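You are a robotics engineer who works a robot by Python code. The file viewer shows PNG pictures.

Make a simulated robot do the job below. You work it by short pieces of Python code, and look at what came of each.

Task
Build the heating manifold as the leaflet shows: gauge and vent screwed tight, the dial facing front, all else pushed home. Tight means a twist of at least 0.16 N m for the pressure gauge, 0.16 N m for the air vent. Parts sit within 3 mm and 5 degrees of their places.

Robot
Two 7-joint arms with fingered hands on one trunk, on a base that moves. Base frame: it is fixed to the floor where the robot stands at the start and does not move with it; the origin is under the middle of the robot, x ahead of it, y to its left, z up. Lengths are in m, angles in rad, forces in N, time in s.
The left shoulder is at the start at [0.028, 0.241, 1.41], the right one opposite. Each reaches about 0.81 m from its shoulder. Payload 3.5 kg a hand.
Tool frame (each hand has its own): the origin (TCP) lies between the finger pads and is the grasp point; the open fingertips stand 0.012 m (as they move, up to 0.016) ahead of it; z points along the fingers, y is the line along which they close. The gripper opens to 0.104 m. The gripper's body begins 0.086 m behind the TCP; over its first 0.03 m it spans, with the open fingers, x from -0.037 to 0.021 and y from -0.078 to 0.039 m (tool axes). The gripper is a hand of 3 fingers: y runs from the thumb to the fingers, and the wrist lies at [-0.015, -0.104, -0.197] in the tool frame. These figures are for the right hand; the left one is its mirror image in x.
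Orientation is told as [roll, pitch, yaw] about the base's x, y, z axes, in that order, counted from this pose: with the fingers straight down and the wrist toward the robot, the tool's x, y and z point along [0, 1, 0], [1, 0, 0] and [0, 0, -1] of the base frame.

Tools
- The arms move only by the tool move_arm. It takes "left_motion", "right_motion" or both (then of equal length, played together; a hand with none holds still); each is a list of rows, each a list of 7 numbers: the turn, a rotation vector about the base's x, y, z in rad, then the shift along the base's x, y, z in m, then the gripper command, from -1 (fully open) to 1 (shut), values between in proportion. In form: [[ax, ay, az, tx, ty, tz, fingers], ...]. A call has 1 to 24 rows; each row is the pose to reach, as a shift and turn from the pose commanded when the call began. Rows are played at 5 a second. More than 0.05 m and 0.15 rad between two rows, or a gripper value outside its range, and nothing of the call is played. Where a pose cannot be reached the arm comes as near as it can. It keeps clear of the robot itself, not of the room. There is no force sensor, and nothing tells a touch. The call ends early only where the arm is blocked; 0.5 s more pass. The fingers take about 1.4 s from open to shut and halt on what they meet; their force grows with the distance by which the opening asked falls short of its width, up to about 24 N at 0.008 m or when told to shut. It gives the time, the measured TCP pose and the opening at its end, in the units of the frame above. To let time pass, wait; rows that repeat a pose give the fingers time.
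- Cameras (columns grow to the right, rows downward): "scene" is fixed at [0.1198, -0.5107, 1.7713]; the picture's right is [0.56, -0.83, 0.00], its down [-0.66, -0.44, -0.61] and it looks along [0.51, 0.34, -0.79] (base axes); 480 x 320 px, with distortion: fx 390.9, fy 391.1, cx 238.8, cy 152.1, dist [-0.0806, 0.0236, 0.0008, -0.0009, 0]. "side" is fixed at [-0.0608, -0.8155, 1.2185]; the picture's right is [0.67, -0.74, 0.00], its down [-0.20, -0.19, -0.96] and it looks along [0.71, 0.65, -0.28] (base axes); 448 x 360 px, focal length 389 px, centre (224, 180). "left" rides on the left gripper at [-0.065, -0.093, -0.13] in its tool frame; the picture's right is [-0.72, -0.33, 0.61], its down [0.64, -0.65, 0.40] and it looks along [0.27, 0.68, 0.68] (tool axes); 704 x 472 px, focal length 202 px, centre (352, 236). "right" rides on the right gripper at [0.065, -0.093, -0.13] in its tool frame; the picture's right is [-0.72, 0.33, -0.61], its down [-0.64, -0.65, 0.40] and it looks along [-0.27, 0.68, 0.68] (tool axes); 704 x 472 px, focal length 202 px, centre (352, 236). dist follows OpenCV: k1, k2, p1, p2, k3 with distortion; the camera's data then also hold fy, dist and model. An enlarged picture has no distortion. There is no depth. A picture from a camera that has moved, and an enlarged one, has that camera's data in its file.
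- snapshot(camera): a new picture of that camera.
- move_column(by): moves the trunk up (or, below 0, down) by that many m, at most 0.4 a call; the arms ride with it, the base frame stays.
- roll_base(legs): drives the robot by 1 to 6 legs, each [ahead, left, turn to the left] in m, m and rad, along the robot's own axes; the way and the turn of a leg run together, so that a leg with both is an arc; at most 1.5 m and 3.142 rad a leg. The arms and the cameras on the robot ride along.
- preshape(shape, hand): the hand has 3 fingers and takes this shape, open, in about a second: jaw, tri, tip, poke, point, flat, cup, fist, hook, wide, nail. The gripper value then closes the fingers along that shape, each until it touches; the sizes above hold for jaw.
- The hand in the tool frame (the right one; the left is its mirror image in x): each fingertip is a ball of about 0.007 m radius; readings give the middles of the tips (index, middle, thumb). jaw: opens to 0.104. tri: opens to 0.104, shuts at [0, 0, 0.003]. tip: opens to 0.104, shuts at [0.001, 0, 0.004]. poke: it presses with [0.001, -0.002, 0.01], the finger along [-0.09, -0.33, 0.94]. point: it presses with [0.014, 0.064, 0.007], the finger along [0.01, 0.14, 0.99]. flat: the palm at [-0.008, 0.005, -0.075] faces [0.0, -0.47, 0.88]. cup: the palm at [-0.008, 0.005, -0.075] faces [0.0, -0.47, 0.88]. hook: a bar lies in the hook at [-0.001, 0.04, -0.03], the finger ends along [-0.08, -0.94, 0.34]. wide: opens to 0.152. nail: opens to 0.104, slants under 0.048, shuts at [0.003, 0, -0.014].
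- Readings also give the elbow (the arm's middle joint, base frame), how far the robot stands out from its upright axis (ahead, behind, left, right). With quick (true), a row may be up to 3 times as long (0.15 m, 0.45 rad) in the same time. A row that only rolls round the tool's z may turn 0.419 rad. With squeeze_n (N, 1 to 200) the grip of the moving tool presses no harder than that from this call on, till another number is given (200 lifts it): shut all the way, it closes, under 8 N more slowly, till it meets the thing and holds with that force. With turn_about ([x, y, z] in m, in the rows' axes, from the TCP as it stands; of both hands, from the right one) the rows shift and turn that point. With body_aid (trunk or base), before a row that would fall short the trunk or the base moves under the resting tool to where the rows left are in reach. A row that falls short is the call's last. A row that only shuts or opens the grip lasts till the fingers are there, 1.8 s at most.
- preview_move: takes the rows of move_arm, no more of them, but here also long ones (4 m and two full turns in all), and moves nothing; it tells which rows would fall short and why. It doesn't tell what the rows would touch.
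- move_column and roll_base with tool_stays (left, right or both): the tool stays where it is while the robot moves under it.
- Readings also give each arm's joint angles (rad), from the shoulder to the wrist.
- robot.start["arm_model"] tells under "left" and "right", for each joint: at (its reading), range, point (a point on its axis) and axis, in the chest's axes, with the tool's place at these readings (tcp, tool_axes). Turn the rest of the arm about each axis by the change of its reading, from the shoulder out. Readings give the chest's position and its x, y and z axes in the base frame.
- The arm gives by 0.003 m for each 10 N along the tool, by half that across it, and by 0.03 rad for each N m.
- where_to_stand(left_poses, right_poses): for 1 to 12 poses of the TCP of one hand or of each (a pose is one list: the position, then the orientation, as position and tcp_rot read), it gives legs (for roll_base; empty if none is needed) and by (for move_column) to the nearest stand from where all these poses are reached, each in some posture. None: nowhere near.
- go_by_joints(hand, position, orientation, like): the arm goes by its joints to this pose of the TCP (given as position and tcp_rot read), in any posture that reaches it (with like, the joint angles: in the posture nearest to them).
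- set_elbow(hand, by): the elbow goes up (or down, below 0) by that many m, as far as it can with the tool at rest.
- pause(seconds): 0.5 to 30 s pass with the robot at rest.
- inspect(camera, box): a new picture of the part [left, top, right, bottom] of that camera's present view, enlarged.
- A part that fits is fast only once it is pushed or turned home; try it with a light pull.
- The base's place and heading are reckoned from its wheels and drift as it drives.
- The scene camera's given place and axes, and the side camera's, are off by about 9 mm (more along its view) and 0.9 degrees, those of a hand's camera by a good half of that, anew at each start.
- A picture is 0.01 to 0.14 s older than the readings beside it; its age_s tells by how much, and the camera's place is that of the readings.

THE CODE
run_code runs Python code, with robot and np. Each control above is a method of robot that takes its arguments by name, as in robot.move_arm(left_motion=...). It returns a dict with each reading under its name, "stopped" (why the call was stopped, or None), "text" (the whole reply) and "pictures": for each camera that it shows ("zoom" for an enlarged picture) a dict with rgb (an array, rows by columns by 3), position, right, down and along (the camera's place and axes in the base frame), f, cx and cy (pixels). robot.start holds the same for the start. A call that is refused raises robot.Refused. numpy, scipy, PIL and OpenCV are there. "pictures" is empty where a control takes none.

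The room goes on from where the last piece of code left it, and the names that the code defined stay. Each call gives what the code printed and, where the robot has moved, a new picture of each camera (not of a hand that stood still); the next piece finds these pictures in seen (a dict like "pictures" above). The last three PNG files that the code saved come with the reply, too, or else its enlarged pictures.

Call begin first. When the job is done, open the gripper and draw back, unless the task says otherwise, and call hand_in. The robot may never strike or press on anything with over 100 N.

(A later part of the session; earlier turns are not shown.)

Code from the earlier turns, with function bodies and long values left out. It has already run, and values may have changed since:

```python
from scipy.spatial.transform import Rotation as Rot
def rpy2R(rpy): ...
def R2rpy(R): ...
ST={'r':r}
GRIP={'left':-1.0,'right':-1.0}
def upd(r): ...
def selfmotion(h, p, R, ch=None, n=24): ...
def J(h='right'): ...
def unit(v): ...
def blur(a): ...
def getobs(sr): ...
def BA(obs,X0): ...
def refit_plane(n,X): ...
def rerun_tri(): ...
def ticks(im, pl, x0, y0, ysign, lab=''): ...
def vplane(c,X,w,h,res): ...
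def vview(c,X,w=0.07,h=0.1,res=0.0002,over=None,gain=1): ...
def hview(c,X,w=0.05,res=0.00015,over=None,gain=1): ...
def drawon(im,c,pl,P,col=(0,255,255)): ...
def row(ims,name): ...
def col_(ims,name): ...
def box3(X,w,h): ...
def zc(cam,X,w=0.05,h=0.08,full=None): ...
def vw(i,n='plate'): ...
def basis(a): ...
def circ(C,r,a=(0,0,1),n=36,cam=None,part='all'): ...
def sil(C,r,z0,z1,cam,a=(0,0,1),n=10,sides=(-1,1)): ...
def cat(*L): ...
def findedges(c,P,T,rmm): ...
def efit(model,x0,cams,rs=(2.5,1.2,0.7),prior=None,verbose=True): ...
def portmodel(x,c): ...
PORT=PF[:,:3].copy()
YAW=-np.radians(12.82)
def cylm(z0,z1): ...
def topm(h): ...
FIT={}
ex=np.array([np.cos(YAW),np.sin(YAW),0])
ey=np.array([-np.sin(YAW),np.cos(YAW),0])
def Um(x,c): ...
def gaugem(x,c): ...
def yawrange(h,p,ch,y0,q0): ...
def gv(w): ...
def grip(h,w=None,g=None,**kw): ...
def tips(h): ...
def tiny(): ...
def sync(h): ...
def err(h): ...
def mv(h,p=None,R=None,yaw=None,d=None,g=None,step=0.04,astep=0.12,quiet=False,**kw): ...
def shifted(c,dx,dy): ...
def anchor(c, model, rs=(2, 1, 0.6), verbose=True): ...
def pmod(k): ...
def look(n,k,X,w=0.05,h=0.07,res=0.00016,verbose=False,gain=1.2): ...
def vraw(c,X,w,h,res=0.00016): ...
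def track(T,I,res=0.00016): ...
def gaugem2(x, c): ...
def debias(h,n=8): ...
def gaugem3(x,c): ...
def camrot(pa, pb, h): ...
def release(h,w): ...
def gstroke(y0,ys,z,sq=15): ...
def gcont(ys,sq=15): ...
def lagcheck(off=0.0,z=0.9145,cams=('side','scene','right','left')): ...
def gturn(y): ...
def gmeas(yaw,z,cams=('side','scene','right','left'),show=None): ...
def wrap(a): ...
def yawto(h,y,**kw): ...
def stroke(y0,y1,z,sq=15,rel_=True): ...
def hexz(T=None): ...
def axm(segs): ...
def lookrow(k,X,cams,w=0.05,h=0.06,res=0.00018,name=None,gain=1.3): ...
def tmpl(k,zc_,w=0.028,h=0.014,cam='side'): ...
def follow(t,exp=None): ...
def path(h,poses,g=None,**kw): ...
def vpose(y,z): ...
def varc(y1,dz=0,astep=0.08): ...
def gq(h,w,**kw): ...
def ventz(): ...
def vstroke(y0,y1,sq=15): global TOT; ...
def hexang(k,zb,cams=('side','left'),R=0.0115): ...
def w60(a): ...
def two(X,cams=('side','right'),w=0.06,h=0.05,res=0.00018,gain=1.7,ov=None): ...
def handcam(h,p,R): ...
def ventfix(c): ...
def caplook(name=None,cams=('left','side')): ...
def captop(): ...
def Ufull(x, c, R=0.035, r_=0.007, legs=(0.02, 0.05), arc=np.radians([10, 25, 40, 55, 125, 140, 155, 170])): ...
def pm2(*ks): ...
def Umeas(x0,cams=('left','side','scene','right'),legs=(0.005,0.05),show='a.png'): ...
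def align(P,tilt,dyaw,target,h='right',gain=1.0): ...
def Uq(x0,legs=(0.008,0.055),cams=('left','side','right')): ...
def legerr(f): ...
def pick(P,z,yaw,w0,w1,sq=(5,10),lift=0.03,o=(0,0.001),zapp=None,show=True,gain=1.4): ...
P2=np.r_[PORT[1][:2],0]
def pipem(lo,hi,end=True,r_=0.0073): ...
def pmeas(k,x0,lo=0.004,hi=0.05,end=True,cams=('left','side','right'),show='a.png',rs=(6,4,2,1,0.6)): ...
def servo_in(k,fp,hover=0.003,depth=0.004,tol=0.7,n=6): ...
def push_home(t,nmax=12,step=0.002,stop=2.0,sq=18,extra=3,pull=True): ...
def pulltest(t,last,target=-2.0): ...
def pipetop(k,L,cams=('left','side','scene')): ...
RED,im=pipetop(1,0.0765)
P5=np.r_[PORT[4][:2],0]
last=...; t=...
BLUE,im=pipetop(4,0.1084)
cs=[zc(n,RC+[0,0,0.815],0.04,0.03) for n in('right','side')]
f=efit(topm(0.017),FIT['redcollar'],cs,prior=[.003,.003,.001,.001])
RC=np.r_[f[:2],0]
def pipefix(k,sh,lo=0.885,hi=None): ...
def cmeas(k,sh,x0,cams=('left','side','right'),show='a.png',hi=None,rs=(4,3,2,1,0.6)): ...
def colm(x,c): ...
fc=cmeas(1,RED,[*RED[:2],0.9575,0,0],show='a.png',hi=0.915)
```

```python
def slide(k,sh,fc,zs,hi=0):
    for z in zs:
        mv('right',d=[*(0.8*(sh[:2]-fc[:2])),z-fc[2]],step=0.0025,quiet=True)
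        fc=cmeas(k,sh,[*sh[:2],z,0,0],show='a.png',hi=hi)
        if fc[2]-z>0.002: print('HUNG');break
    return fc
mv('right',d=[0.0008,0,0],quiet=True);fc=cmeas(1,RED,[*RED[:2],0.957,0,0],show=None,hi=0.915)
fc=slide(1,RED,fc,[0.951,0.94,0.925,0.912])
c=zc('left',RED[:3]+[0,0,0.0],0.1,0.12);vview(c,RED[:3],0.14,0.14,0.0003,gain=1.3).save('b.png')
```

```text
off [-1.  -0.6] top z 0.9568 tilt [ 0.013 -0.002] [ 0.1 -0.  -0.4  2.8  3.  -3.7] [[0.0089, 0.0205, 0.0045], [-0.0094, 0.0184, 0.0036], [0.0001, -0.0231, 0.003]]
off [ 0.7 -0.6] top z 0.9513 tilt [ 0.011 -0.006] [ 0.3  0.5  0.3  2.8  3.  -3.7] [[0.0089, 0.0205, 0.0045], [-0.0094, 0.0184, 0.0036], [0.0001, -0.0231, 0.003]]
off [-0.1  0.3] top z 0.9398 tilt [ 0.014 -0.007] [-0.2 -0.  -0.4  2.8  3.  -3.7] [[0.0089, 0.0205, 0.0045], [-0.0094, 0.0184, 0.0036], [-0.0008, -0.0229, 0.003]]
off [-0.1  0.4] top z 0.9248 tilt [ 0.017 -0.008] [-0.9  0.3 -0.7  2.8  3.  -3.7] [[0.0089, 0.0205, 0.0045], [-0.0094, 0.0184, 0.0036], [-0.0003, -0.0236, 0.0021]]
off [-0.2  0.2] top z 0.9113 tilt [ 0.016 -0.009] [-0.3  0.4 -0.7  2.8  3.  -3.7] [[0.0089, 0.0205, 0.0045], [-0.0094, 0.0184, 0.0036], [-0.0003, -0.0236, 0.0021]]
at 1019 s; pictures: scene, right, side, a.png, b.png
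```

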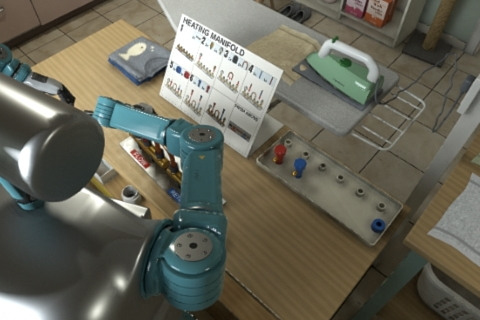

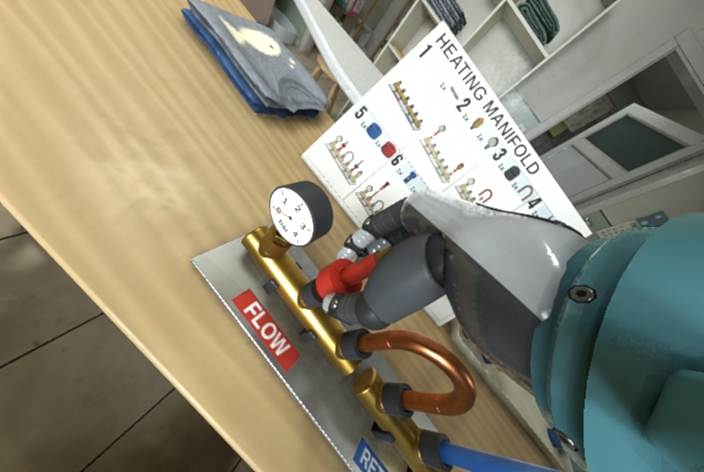

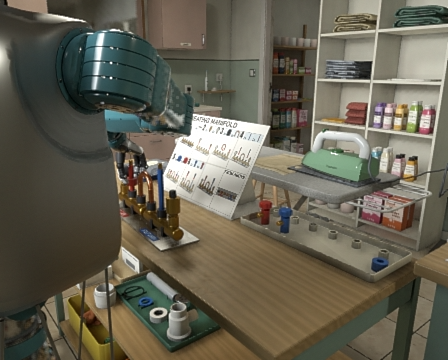

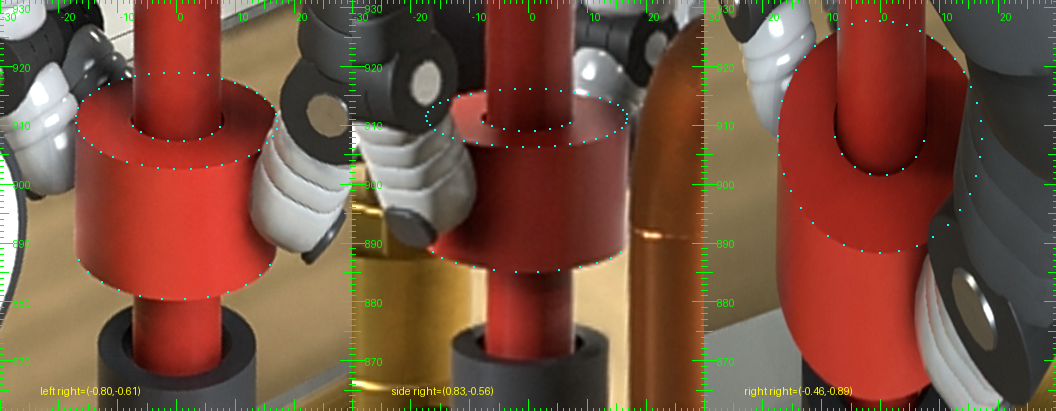

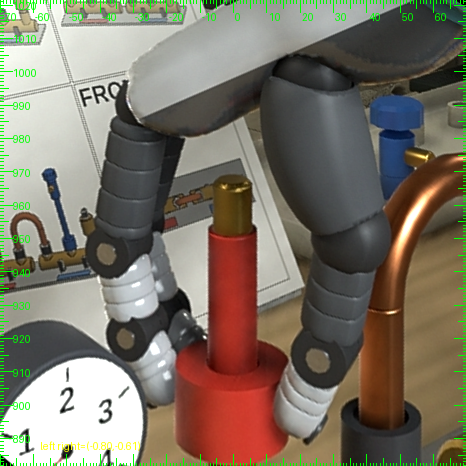

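```python
fc=slide(1,RED,fc,[0.8995])
c=zc('left',RED[:3]+[0,0,0.0],0.1,0.12);im1=vview(c,RED[:3]-[0,0,0.02],0.12,0.15,0.0003,gain=1.3)
grip('right',0.046);upd(robot.pause(seconds=0.6))
mv('right',d=[0,0,0.11],step=0.015)
cs,im=lookrow(1,PORT[1]+[0,0,0.003],['left','side'],w=0.06,h=0.08,res=0.00016)
row([im1,im],'a.png')
```

```text
off [ 0.3 -0. ] top z 0.9004 tilt [ 0.012 -0.008] [-0.5  1.9 -0.5  2.8  3.  -3.7] [[0.0089, 0.0205, 0.0045], [-0.0094, 0.0184, 0.0036], [-0.0003, -0.0236, 0.0021]]
right grip 0.0431 [[0.0091, 0.0295, 0.0043], [-0.0091, 0.0302, 0.0034], [-0.0002, -0.0313, 0.0036]] [0.5849, 0.1437, 0.8953] [0.016, -0.026, 0.096] [] None
right cmd [0.5855 0.1418 1.0056] [ 0.013 -0.029  0.1  ] err [ 0.3  0.2  0.3  4.8  3.2 -3.7] w 0.0434
at 1024 s; pictures: scene, right, side, a.png
```

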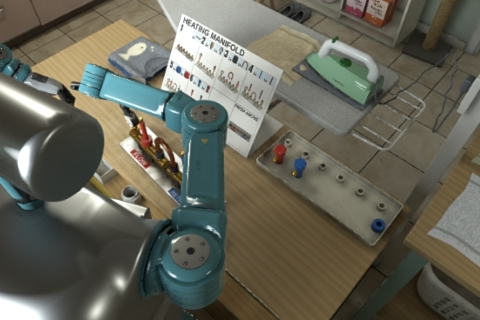

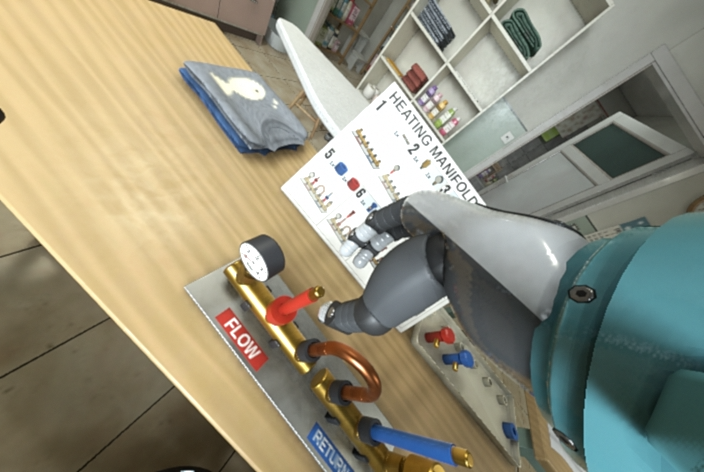

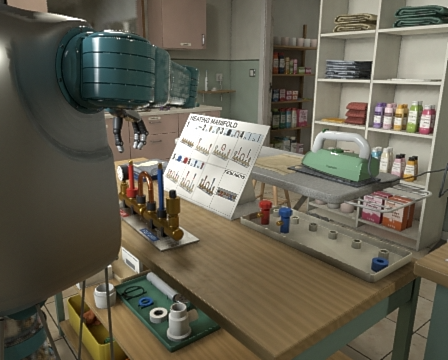

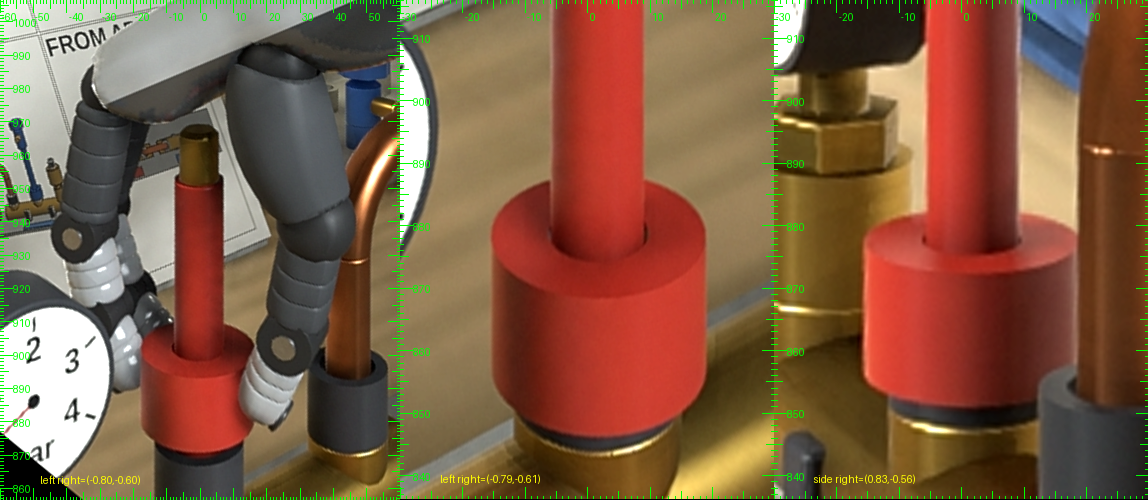

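```python
def shfix(sh):
    B=np.r_[sh[:2],0]
    return lambda c: cat(sil(B,0.0073,0.895,sh[2]-0.003,c,n=14),circ(sh[:3],0.0072,cam=c,part='near',n=30))
def colz(sh,z0=0.877,cams=('left','side'),show='a.png'):
    X=np.r_[sh[:2],(sh[2]+0.85)/2];cs=[]
    for n in cams:
        c=zc(n,X,0.04,sh[2]-0.85+0.02)
        if n in('left','right'): c=anchor(c,shfix(sh),verbose=False)
        cs.append(c)
    m=lambda x,c: cat(circ(x[:3],0.0171,Rot.from_rotvec([x[3],x[4],0]).apply([0,0,1.]),n=40),circ(x[:3]-Rot.from_rotvec([x[3],x[4],0]).apply([0,0,0.021]),0.0171,Rot.from_rotvec([x[3],x[4],0]).apply([0,0,1.]),cam=c,part='near',n=40))
    f=efit(m,[*sh[:2],z0,0,0],cs,prior=[.001,.001,.003,.03,.03],rs=(2,1.2,0.6),verbose=False)
    print('collar off',((f[:2]-sh[:2])*1000).round(1),'top z %.4f'%f[2],'tilt',f[3:5].round(3))
    return f,row([vview(c,np.r_[sh[:2],0.872],0.05,0.06,0.00016,over=m(f,c)[0],gain=1.3) for c in cs],show)
f,im=colz(RED,cams=('left','side','right'))
```

```text
collar off [-0.9  0.3] top z 0.8771 tilt [0.015 0.028]
at 1024 s; pictures: a.png
```

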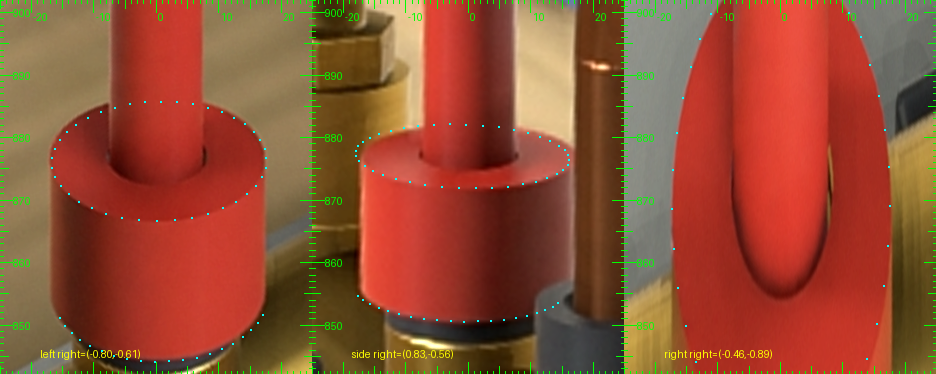

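```python
mv('right',[0.66,0.02,1.06],yaw=0.4,step=0.03);mv('right',[0.66,-0.10,1.02],yaw=1.3);J()
mv('left',[0.46,0.30,0.99],yaw=-0.224)
r=upd(robot.preshape(shape='point',hand='left'));GRIP['left']=-1.0;print(r['left_fingertips'],r['left_grip_width'],r['left_position'])
debias('left',4)
RL=rpy2R([0,0,-0.224]);ft=np.array(r['left_fingertips'][0]);
def ptpose(sh,rad,z,R,ft): return np.r_[sh[:2],z]-unit(np.r_[R[:2,1],0])*rad-R@ft
mv('left',ptpose(RED,0.03,0.99,RL,ft),RL,step=0.03);J('left')
mv('left',ptpose(RED,0.02,0.90,RL,ft),RL,step=0.02);J('left');print(tips('left'))
X=np.r_[RED[:2],0.92]
row([vview(zc(n,X,0.1,0.14),X,0.12,0.14,0.0003,gain=1.3,over=tips('left')) for n in('right','side','left')],'a.png')
```

```text
right cmd [0.66 0.02 1.06] [0.  0.  0.4] err [ 0.   1.7  0.9  5.6 -3.   1. ] w 0.0434
right cmd [ 0.66 -0.1   1.02] [0.  0.  1.3] err [-1.5  1.8  2.4  7.4 -3.1 -2. ] w 0.0434
[1.52, 0.82, -1.36, 1.773, 1.518, -1.03, -0.066] [0.5299, -0.4562, 1.1916] [0.1625, -0.1097, 1.2234]
left cmd [0.46 0.3  0.99] [ 0.     0.    -0.224] err [ 0.2  1.4 -0.7 -0.5  2.2 -1. ] w 0.0148
[[-0.0138, 0.0651, -0.001], [0.0102, -0.0073, -0.0551], [-0.018, 0.0331, -0.0272]] 0.0 [0.4603, 0.3011, 0.9893]
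left bias [-0.4  0.5  0.4  0.3  1.1  1.5]
left cmd [0.4944 0.1777 0.989 ] [ 0.     0.    -0.224] err [-0.1 -0.8  0.5 -0.1  4.1  2. ] w 0.096
[1.95, 1.009, -1.998, 2.26, 1.026, -0.878, 0.944] [0.2088, 0.4072, 1.2548] [0.1636, -0.1094, 1.2214]
left cmd [0.5041 0.1754 0.899 ] [ 0.     0.    -0.224] err [ 0.5 -2.9 -0.6 -2.   4.6  1. ] w 0.096
[1.688, 0.929, -2.035, 2.128, 0.707, -0.766, 1.079] [0.2337, 0.4003, 1.2039] [0.1629, -0.1087, 1.2216]
[[0.5615 0.1455 0.8983]
 [0.5005 0.1841 0.9552]
 [0.5305 0.1485 0.925 ]]
at 1035 s; pictures: scene, right, left, side, a.png
```

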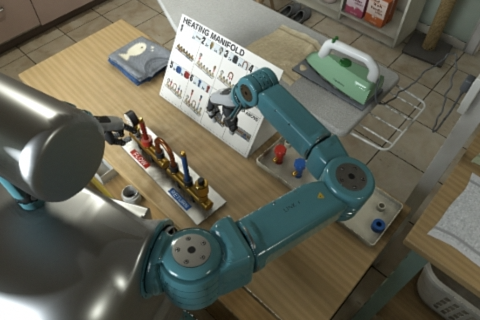

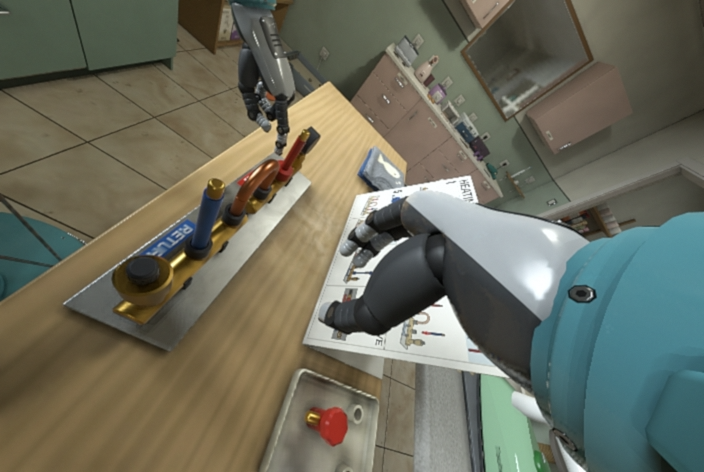

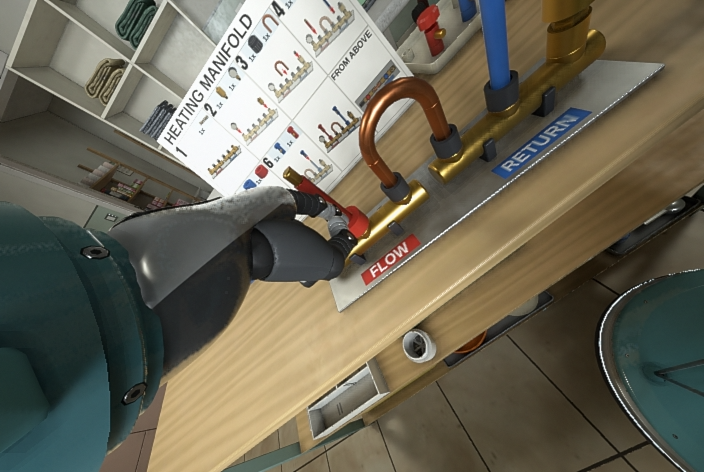

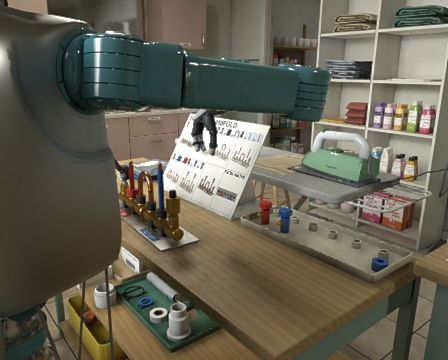

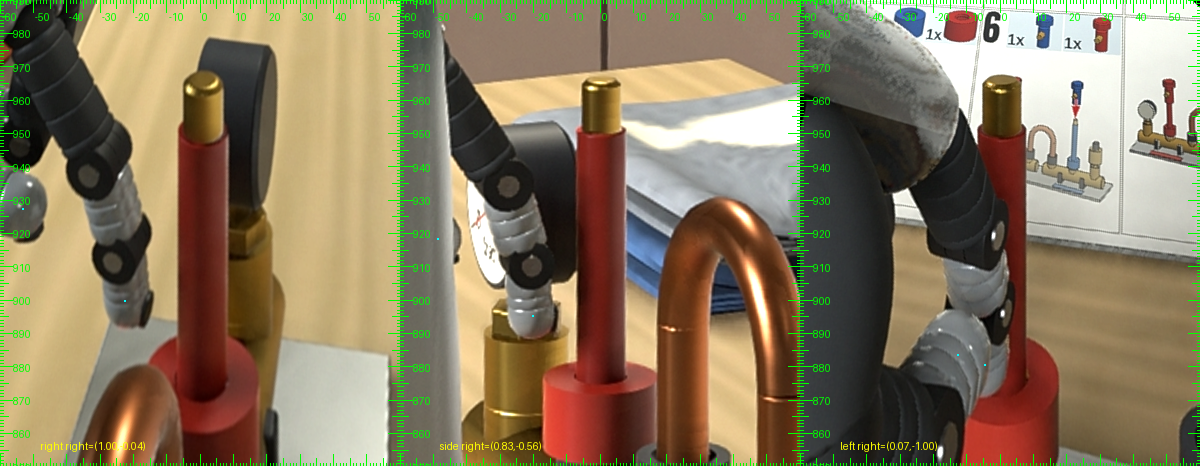

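```python
RL=rpy2R([0,-0.25,-0.224]);ft=np.array(ST['r']['left_fingertips'][0]);print(ft)
mv('left',ptpose(RED,0.02,0.90,RL,ft),RL,step=0.005,astep=0.04);J('left')
def tipoff(h,sh):
    d=tips(h)[0]-np.r_[sh[:2],0];print('tip front %.1f along %.1f z %.4f'%(d@ex*1000,d@ey*1000,d[2]),ST['r'][h+'_fingertips'][0]);return d
d=tipoff('left',RED)
mv('left',d=-ex*0.0155-np.r_[d[:2],0]+[0,0,0.888-d[2]],step=0.003);d=tipoff('left',RED)
X=np.r_[RED[:2],0.885]
row([vview(anchor(zc(n,X+[0,0,0.03],0.06,0.12),shfix(RED)) if n=='right' else zc(n,X,0.06,0.06),X,0.07,0.07,0.00016,gain=1.3,over=tips('left')) for n in('right','side')],'a.png')
```

```text
[-0.0137  0.0615 -0.0001]
left cmd [0.5095 0.1741 0.8847] [ 0.    -0.25  -0.224] err [ 0.3 -0.7 -0.4  2.1  4.7  1.2] w 0.096
[1.417, 1.04, -1.908, 2.171, 0.169, -0.684, 1.318] [0.1964, 0.4102, 1.163] [0.1627, -0.1086, 1.2216]
tip front -19.5 along -0.6 z 0.8993 [-0.0137, 0.0615, -0.0001]
left cmd [0.5135 0.1738 0.8734] [ 0.    -0.25  -0.224] err [ 0.7 -0.3 -0.5  2.1  4.7  1.2] w 0.096
tip front -15.2 along 0.5 z 0.8879 [-0.0137, 0.0615, -0.0001]
right anchor mm [ 0.69 -0.08]
at 1037 s; pictures: scene, left, side, a.png
```

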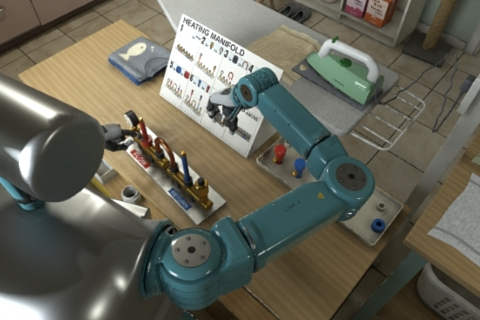

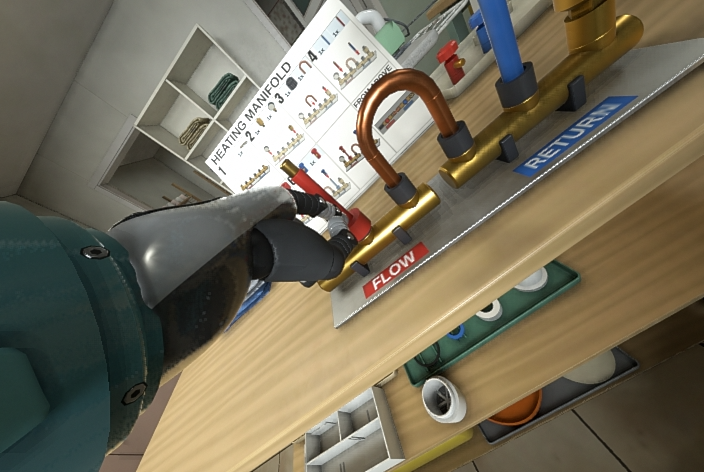

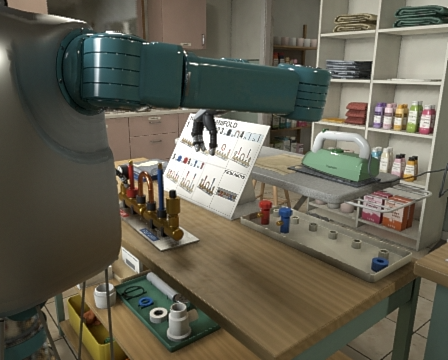

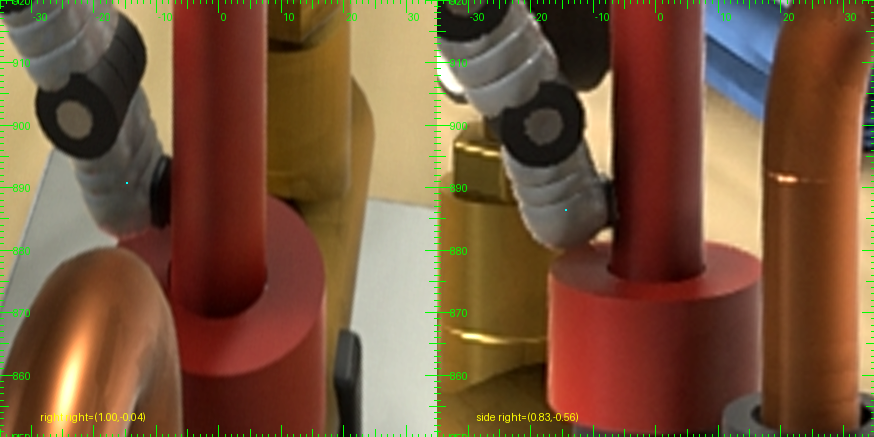

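```python
mv('left',d=[0,0,-0.0035],step=0.001)
ims=[]
for i in range(4):
    mv('left',d=[0,0,-0.0015],step=0.0008);d=tipoff('left',RED);f,im=colz(RED,cams=('side','right'),show=None);ims.append(im.crop((0,0,im.width//2,im.height)))
    if d@ex<-0.018: break
row(ims,'a.png')
```

```text
left cmd [0.5135 0.1738 0.8699] [ 0.    -0.25  -0.224] err [-0.5 -0.7 -0.5  2.1  4.7  1.2] w 0.096
left cmd [0.5135 0.1738 0.8684] [ 0.    -0.25  -0.224] err [-0.4 -1.4 -0.5  2.1  4.7  1.2] w 0.096
tip front -16.0 along -0.8 z 0.8829 [-0.0137, 0.0615, -0.0001]
collar off [-0.4 -1.4] top z 0.8773 tilt [-0.008  0.002]
left cmd [0.5135 0.1738 0.8669] [ 0.    -0.25  -0.224] err [ 0.7 -1.5 -0.6  1.6  2.7  1.2] w 0.0
tip front -15.0 along -0.7 z 0.8814 [-0.0137, 0.0615, -0.0001]
collar off [-0.4 -1.5] top z 0.8777 tilt [-0.013 -0.027]
left cmd [0.5135 0.1738 0.8654] [ 0.    -0.25  -0.224] err [-0.2 -0.2  0.1  0.4  2.  -0. ] w 0.0
tip front -14.3 along 1.5 z 0.8807 [-0.0126, 0.0633, 0.0004]
collar off [-0.4 -1.7] top z 0.8778 tilt [-0.005  0.   ]
left cmd [0.5135 0.1738 0.8639] [ 0.    -0.25  -0.224] err [-0.8 -0.3  1.1 -3.  -4.4 -1.5] w 0.0
tip front -14.4 along -0.3 z 0.8811 [-0.0141, 0.064, 0.0001]
collar off [-0.3 -1.3] top z 0.8777 tilt [-0.001  0.003]
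at 1042 s; pictures: scene, left, side, a.png
```

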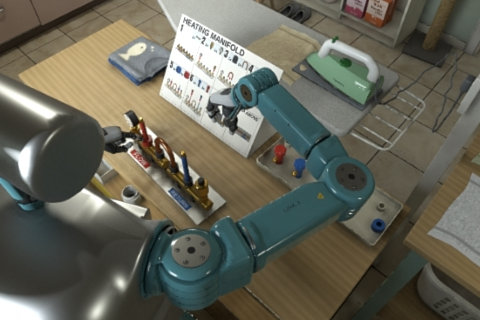

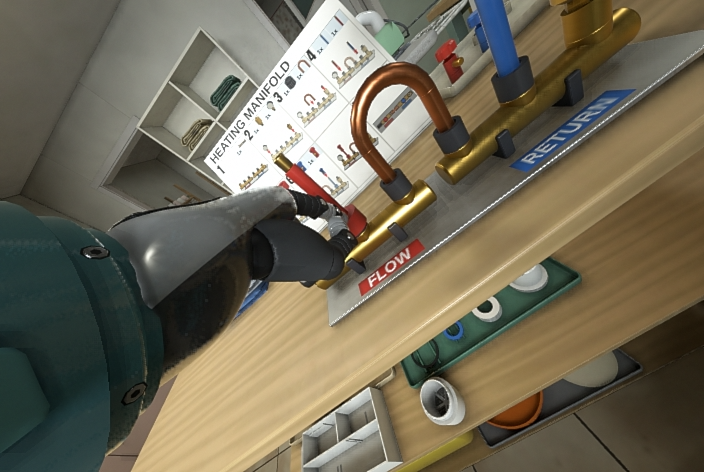

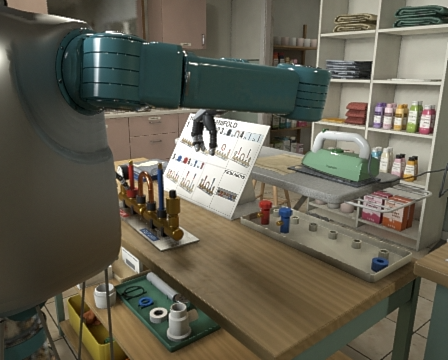

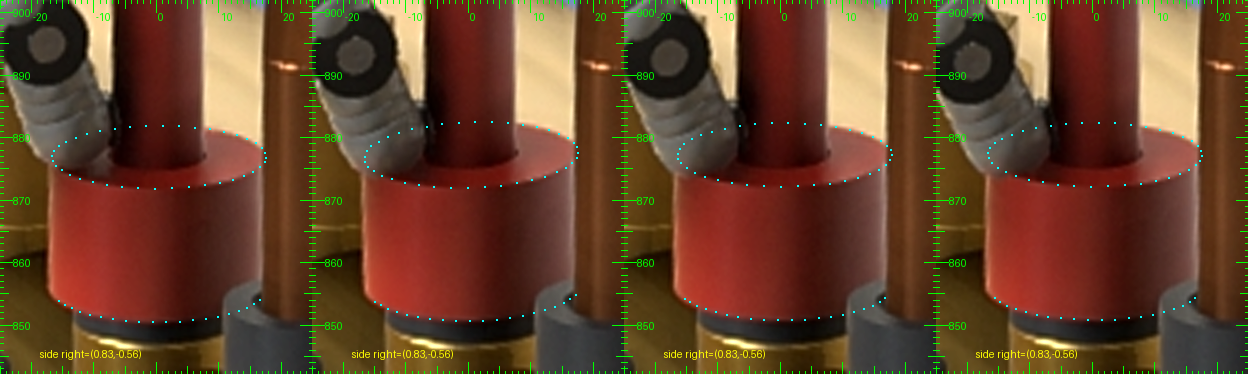

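```python
def sideT(sh,z,w=0.02,h=0.012,dx=0.004):
    c=zc('side',np.r_[sh[:2],0.87],0.04,0.05);pl=vplane(c,np.r_[sh[:2],z],w,h,0.00016);X=np.r_[sh[:2],z]+pl['u']*dx
    return vraw(c,X,w,h),X
def sideF(T):
    c=zc('side',np.r_[T[1][:2],0.87],0.04,0.05);return track(T[0],vraw(c,T[1],T[0].shape[1]*0.00016+0.006,T[0].shape[0]*0.00016+0.012))
TC=sideT(RED,0.852,w=0.02,h=0.008,dx=-0.004)
ims=[]
for i in range(4):
    mv('left',d=[0,0,-0.0015],step=0.0008);d=tipoff('left',RED);print(sideF(TC));f,im=colz(RED,cams=('side',),show=None);ims.append(im)
    if d@ex<-0.018 or err('left')[2]>4.5: break
row(ims,'a.png')
```

```text
left cmd [0.5135 0.1738 0.8624] [ 0.    -0.25  -0.224] err [-0.4 -1.3  0.7 -3.5 -6.4 -3.5] w 0.096
tip front -14.0 along -1.3 z 0.8803 [-0.0141, 0.0641, -0.0009]
[-0.0892 -0.0444  0.9917]
collar off [-0.3  0. ] top z 0.8775 tilt [0.015 0.005]
left cmd [0.5135 0.1738 0.8609] [ 0.    -0.25  -0.224] err [ 0.1 -1.4  2.4 -3.7 -7.4  0.5] w 0.096
tip front -13.7 along -1.3 z 0.8804 [-0.0143, 0.0638, -0.0008]
[-0.0938 -0.0462  0.9923]
collar off [-0.3  0.1] top z 0.8775 tilt [0.012 0.003]
left cmd [0.5135 0.1738 0.8594] [ 0.    -0.25  -0.224] err [  0.7  -2.1   5.1  -8.7 -16.5  -0.3] w 0.0
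tip front -14.6 along -1.5 z 0.8799 [-0.014, 0.0618, 0.0011]
[-0.0933 -0.0552  0.9916]
collar off [-0.1  0. ] top z 0.8774 tilt [0.003 0.003]
at 1044 s; pictures: scene, side, a.png
```

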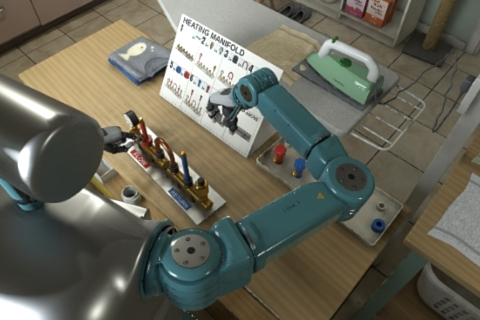

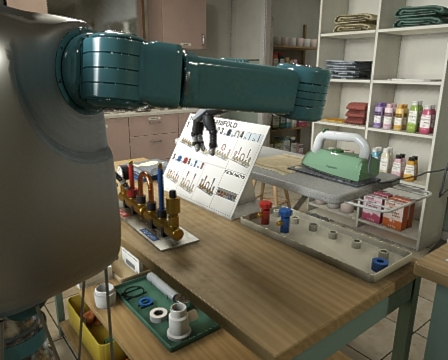

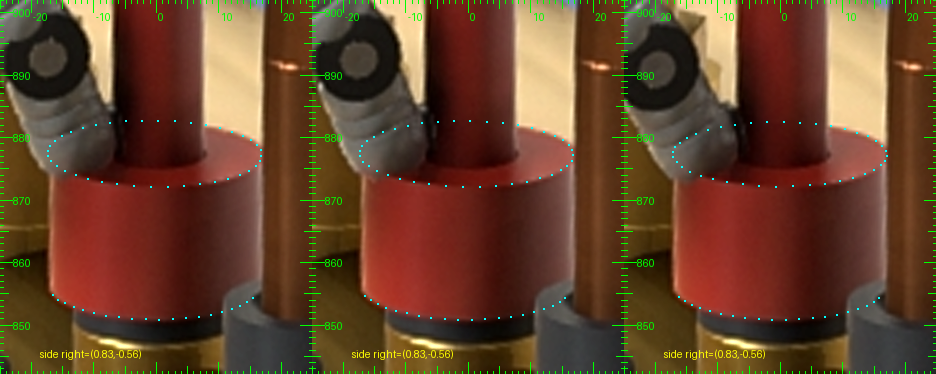

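```python
mv('left',d=[0,0,0.012],step=0.003);mv('left',d=-ex*0.015+[0,0,0.01],step=0.005)
mv('left',[0.46,0.26,0.96],rpy2R([0,0,-0.4]),step=0.025);J('left')
f,im=colz(RED,cams=('side','left'))
def leanR(yaw,lean): return Rot.from_rotvec(-ey*lean).as_matrix()@rpy2R([0,0,yaw])
for sh in (RED,BLUE):
  for ln in (0.9,1.1):
    R_=leanR(YAW-np.pi/2,ln);print(R_[:,2],R2rpy(R_))
    for el,q,mg in sorted(selfmotion('left',np.r_[sh[:2],0.867],R_,n=16),key=lambda a:-a[2])[:4]: print('  ',el.round(2),q.round(2),round(mg,2))
```

```text
left cmd [0.5135 0.1738 0.8714] [ 0.    -0.25  -0.224] err [-0.8 -1.4 -1.9  1.6  6.8  1. ] w 0.0959
left cmd [0.4989 0.1771 0.8814] [ 0.    -0.25  -0.224] err [-0.6 -0.4 -0.1  1.6  6.8  1. ] w 0.0959
left cmd [0.46 0.26 0.96] [ 0.   0.  -0.4] err [ 0.3  1.6  1.   2.  -3.   2. ] w 0.0959
[1.981, 1.295, -2.142, 2.154, 1.328, -0.653, 0.236] [0.1272, 0.427, 1.239] [0.1633, -0.1096, 1.225]
collar off [ 0.  -0.1] top z 0.8774 tilt [0.001 0.003]
[ 0.7638 -0.1738 -0.6216] [ 0.9     0.     -1.7945]
   [0.19 0.33 1.01] [ 0.6   0.65 -0.69  1.6  -1.51  0.9   0.98] 0.91
   [0.19 0.32 1.01] [ 0.58  0.63 -0.66  1.6  -1.53  0.92  0.98] 0.91
   [0.19 0.25 0.96] [ 0.42  0.34 -0.24  1.6  -1.83  1.27  0.94] 0.74
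   [0.19 0.24 0.95] [ 0.41  0.29 -0.18  1.6   1.27 -1.32 -2.22] 0.68
[ 0.869  -0.1977 -0.4536] [ 1.1     0.     -1.7945]
   [0.16 0.29 0.97] [ 0.4   0.53 -0.44  1.6  -1.5   0.93  0.69] 0.91
   [0.16 0.31 0.99] [ 0.45  0.61 -0.56  1.6  -1.41  0.84  0.68] 0.91
   [0.17 0.22 0.94] [ 0.32  0.27 -0.12  1.6  -1.76  1.22  0.67] 0.67
   [0.18 0.2  0.94] [ 0.31  0.17 -0.02  1.6   1.29 -1.32 -2.5 ] 0.5
[ 0.7638 -0.1738 -0.6216] [ 0.9     0.     -1.7945]
   [0.21 0.26 0.97] [ 0.56  0.42 -1.01  1.9  -2.25  0.74  1.7 ] 0.61
   [0.16 0.17 0.93] [ 0.25  0.12 -0.58  1.9  -2.31  1.09  1.32] 0.52
   [0.33 0.31 1.13] [ 1.41  0.46 -2.04  1.9  -0.15 -0.29  0.28] 0.52
   [0.16 0.12 0.92] [ 0.17 -0.02 -0.45  1.9   0.77 -1.22 -1.96] 0.38
[ 0.869  -0.1977 -0.4536] [ 1.1     0.     -1.7945]
   [0.17 0.25 0.95] [ 0.39  0.41 -0.91  1.9  -2.22  0.58  1.39] 0.62
   [0.14 0.18 0.93] [ 0.17  0.19 -0.6   1.9   0.94 -0.85 -2.05] 0.59
   [0.12 0.11 0.92] [ 0.06 -0.01 -0.41  1.9  -2.25  1.04  0.9 ] 0.39
   [0.12 0.07 0.92] [ 0.01 -0.15 -0.29  1.9   0.84 -1.17 -2.35] 0.25
at 1048 s; pictures: scene, left, side, a.png
```

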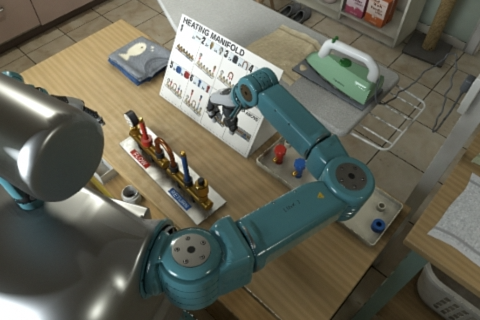

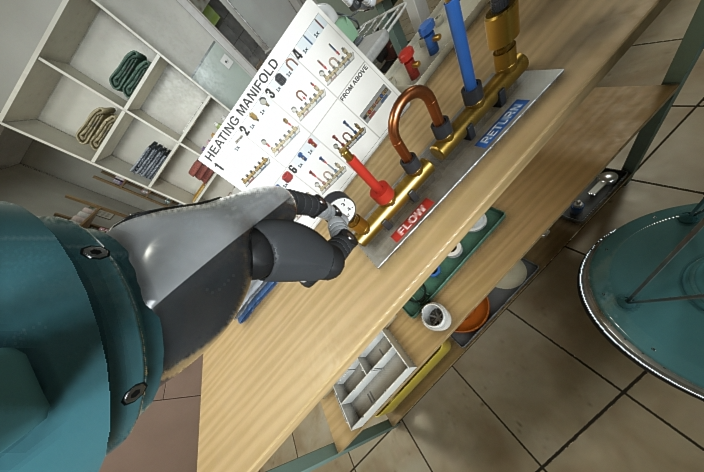

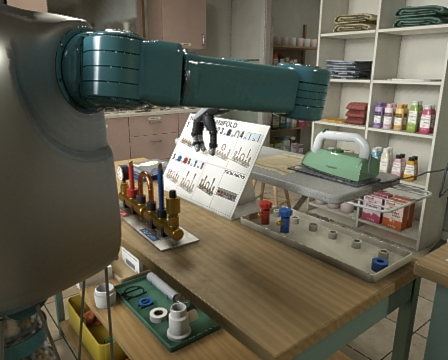

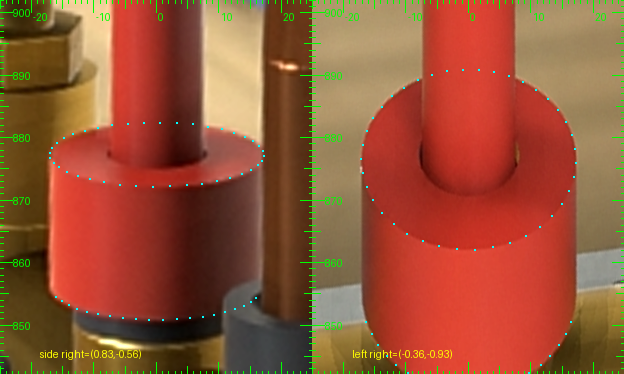

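```python
mv('left',[0.46,0.31,0.97],rpy2R([-0.2,-0.12,-0.9]),step=0.03)
r=upd(robot.preshape(shape='tip',hand='left'));gq('left',0.02)
BC=np.r_[FIT['bluecollar'][:2],0]
mv('right',[0.70,-0.30,1.02],yaw=0.3,g=gv(0.05));mv('right',BC+[0,0,0.96],yaw=-0.16);mv('right',BC+[0,0,0.885],step=0.025);J()
cs=[zc(n,BC+[0,0,0.815],0.04,0.03) for n in('right','side')]
f=efit(topm(0.010),FIT['bluecollar'],cs,prior=[.003,.003,.001,.001]);BC=np.r_[f[:2],0]
c=zc('right',BC+[0,0,0.815],0.14,0.04)
row([hview(c,BC+[0,0,0.825],0.14,0.0003,gain=1.5)]+[vview(c,BC+[0,0,0.82],0.06,0.07,0.00015,over=topm(0.01)(f,c)[0],gain=1.7) for c in cs[1:]],'a.png')
```

```text
left cmd [0.46 0.31 0.97] [-0.2  -0.12 -0.9 ] err [ 0.6 -1.8 -0.5  7.  -0.8 -2.4] w 0.0959
right cmd [ 0.7  -0.3   1.02] [0.  0.  0.3] err [ 0.   0.2 -1.2  3.2 -0.1 -2. ] w 0.0481
right cmd [ 0.736  -0.5578  0.96  ] [ 0.    0.   -0.16] err [-0.3  0.2 -1.   3.1  0.5 -2. ] w 0.0479
right cmd [ 0.736  -0.5578  0.885 ] [ 0.    0.   -0.16] err [ 0.5  1.   0.5  4.8 -1.8 -1. ] w 0.0479
[1.098, 1.515, -1.422, 1.524, 1.056, -0.6, 0.817] [0.3796, -0.6066, 1.203] [0.1634, -0.1096, 1.225]
fit [ 0.7366 -0.5576  0.8255  0.0172] n 75 / 76 med mm 0.05 inl 0.87
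at 1058 s; pictures: scene, right, left, side, a.png
```

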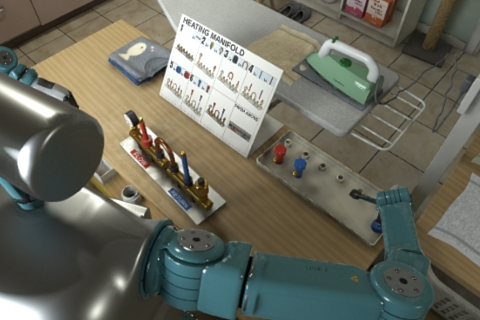

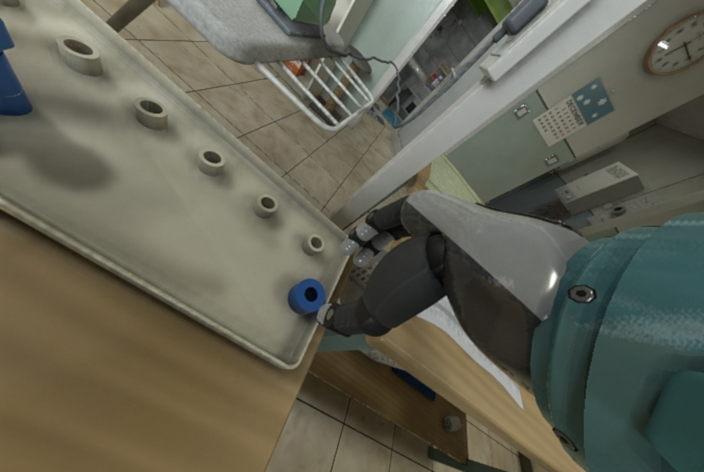

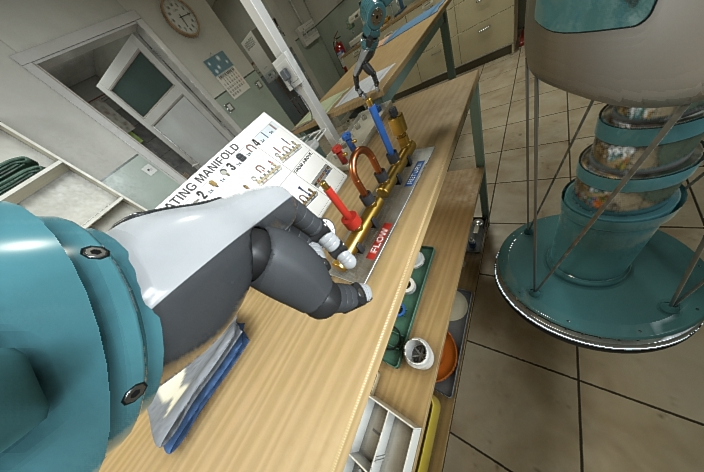

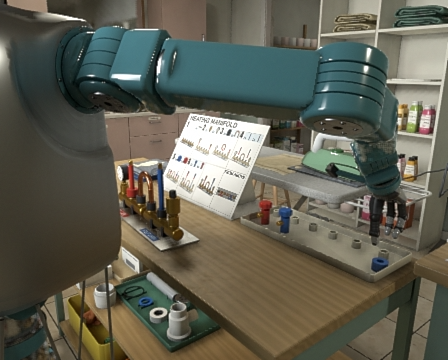

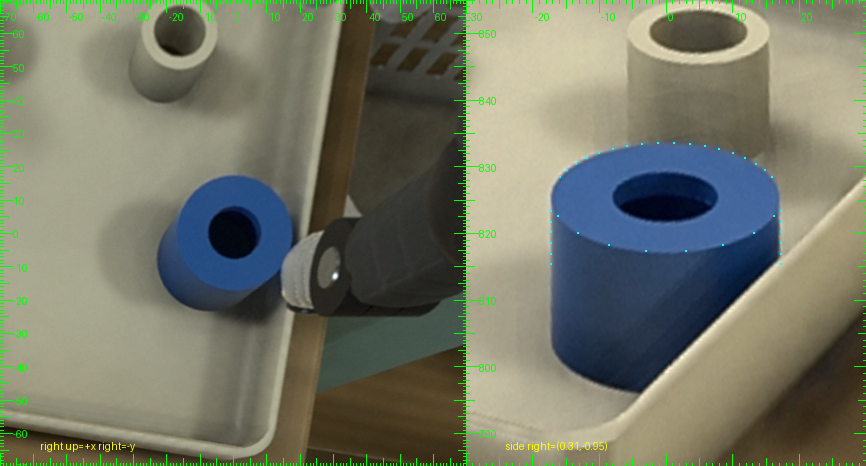

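```python
pick(BC,0.8215,0.02,0.048,0.041,sq=(5,8),zapp=0.855,lift=0.03,gain=1.6)
mv('right',d=[0,0,0.19],step=0.03)
mv('right',[0.63,-0.15,1.06],yaw=0.1)
mv('right',P5+[0,0,1.055],yaw=0.0,step=0.025);mv('right',P5+[0,0,1.022],step=0.012);J();print(ST['r']['right_fingertips'])
fc=cmeas(4,BLUE,[*BLUE[:2],1.0265,0,0],show='b.png')
```

```text
right cmd [ 0.7357 -0.5574  0.8217] [0.   0.   0.02] err [ 0.3 -2.1  1.1  3.   1.1 -0. ] w 0.0479
right grip 0.0292 [[0.0091, 0.02, 0.0038], [-0.0072, 0.0186, 0.0027], [0.0002, -0.025, 0.003]] [0.736, -0.5593, 0.8232] [0.003, -0.001, 0.02] [] None
right grip 0.0284 [[0.0091, 0.02, 0.0038], [-0.0084, 0.0188, 0.0032], [0.0, -0.0243, 0.0028]] [0.736, -0.5593, 0.8231] [0.003, -0.001, 0.02] [] None
right cmd [ 0.7357 -0.5574  0.8517] [0.   0.   0.02] err [-0.7 -0.4 -1.   3.   1.1 -0. ] w 0.0279
[[0.0091, 0.02, 0.0038], [-0.0084, 0.0188, 0.0032], [0.0003, -0.0229, 0.0025]]
right cmd [ 0.7357 -0.5574  1.0417] [0.   0.   0.02] err [ 0.3  1.8  1.5  3.  -0.9  0. ] w 0.0279
right cmd [ 0.63 -0.15  1.06] [0.  0.  0.1] err [-0.7 -0.3 -1.7  1.4 -3.9 -5. ] w 0.028
right cmd [ 0.5398 -0.0522  1.055 ] [0. 0. 0.] err [ 0.7  0.1 -1.5  5.   2.  -2. ] w 0.0264
right cmd [ 0.5398 -0.0522  1.022 ] [0. 0. 0.] err [ 1.2 -0.7 -0.4  4.   2.  -2. ] w 0.0264
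[1.81, 0.353, -1.7, 2.178, 1.068, -1.768, 2.101] [0.5559, -0.3212, 1.2538] [0.1639, -0.1093, 1.2242]
[[0.0091, 0.02, 0.0038], [-0.0084, 0.0185, 0.0035], [0.0003, -0.0229, 0.0025]]
off [-1.5  1.2] top z 1.0254 tilt [0.008 0.02 ] [ 1.2 -0.7 -0.4  4.   2.  -2. ] [[0.0091, 0.02, 0.0038], [-0.0084, 0.0185, 0.0035], [0.0003, -0.0229, 0.0025]]
at 1075 s; pictures: scene, right, side, a.png, b.png
```

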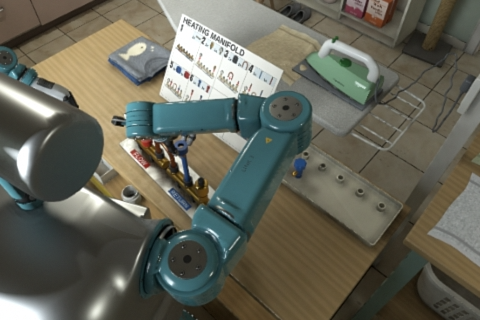

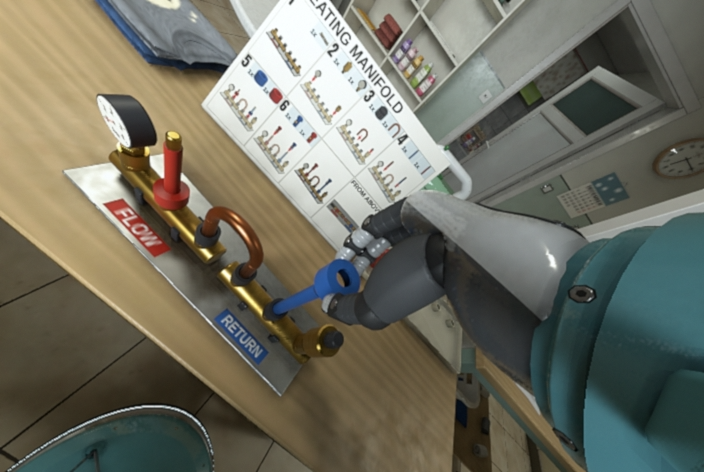

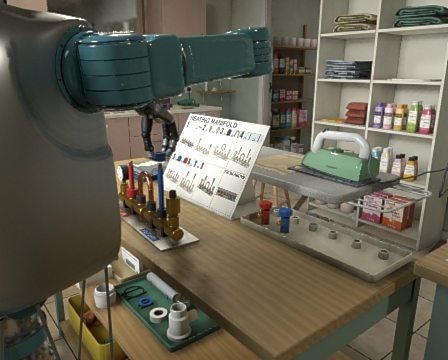

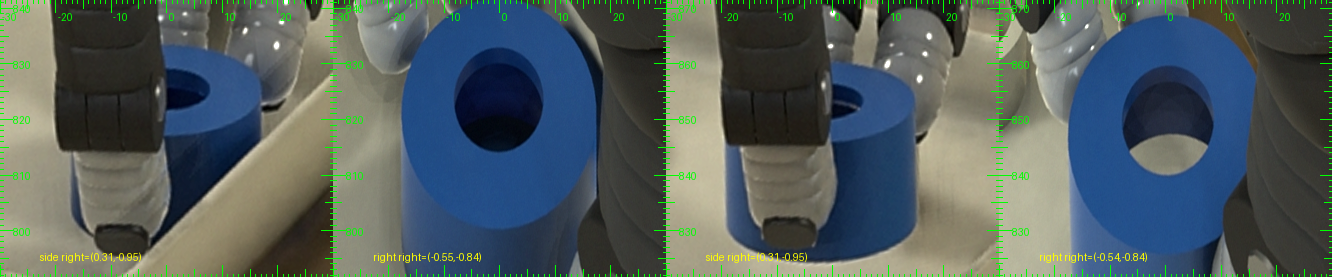

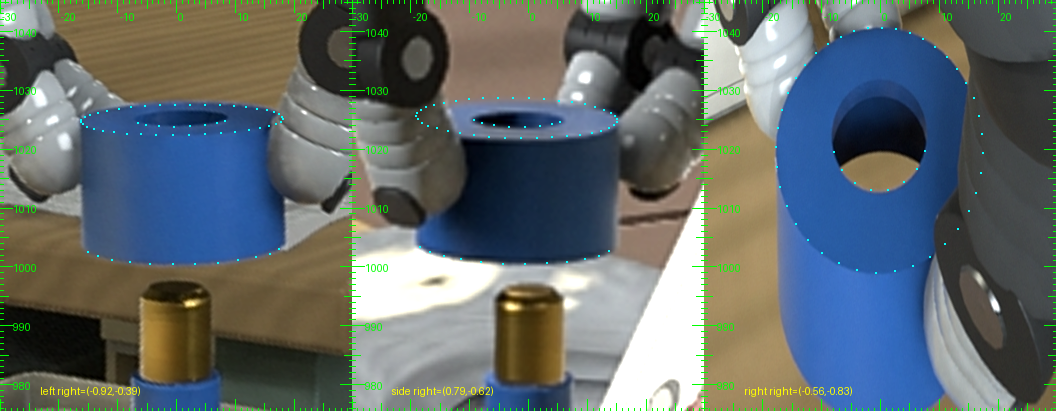

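```python
align(fc[:3],fc[3:5],0,[*BLUE[:2],1.020])
mv('right',d=[0,0,-0.016],step=0.004,quiet=True)
fc=cmeas(4,BLUE,[*BLUE[:2],1.004,0,0],show=None,hi=0.955)
fc=slide(4,BLUE,fc,[0.9885,0.9875],hi=0.945)
fc=slide(4,BLUE,fc,[0.981,0.97,0.955,0.942,0.9305])
```

```text
right cmd [ 0.5413 -0.0534  1.0167] [-0.008 -0.02   0.   ] err [-0.6 -1.1 -0.2 -3.3  2.1  0.9] w 0.0264
off [-0.5  0.8] top z 1.0045 tilt [-0.018 -0.002] [ 0.3  0.1  0.2 -3.3  2.1  0.9] [[0.0091, 0.02, 0.0038], [-0.0084, 0.0185, 0.0035], [0.0003, -0.0229, 0.0025]]
off [-0.1  0.3] top z 0.9889 tilt [-0.01  -0.004] [-0.9  0.6  0.8 -3.3  2.1  0.9] [[0.0091, 0.02, 0.0038], [-0.0084, 0.0185, 0.0035], [0.0003, -0.0229, 0.0025]]
off [ 0.7 -0.5] top z 0.9870 tilt [-0.01  -0.003] [-0.4 -0.2 -0.7 -3.3  2.1  0.9] [[0.0091, 0.02, 0.0038], [-0.0084, 0.0185, 0.0035], [0.0003, -0.0229, 0.0025]]
off [-0.2  0.4] top z 0.9806 tilt [-0.012 -0.006] [-0.4  0.5  0.3 -3.3  2.1 -1.1] [[0.0091, 0.02, 0.0038], [-0.0084, 0.0185, 0.0035], [0.0003, -0.0229, 0.0025]]
off [-0.7  0.1] top z 0.9696 tilt [-0.015 -0.005] [-1.7  0.5 -1.4 -3.3  2.1  0.9] [[0.0091, 0.02, 0.0038], [-0.0084, 0.0185, 0.0035], [0.0003, -0.0229, 0.0025]]
off [-0.1 -0.3] top z 0.9556 tilt [-0.017 -0.001] [-0.8 -1.2 -0.3 -3.3  2.1 -1.1] [[0.0091, 0.02, 0.0038], [-0.0084, 0.0185, 0.0035], [0.0003, -0.0229, 0.0025]]
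off [ 0.4 -0.3] top z 0.9419 tilt [-0.013  0.017] [-0.5  0.  -0.8 -3.3  2.1  0.9] [[0.0091, 0.02, 0.0038], [-0.0084, 0.0185, 0.0035], [0.0003, -0.0229, 0.0025]]
off [ 0.5 -0.1] top z 0.9301 tilt [-0.022  0.014] [-0.  -0.1 -0.5 -3.3  2.1  0.9] [[0.0091, 0.02, 0.0038], [-0.0084, 0.0185, 0.0035], [0.0003, -0.0229, 0.0025]]
at 1086 s; pictures: scene, right, side, a.png
```

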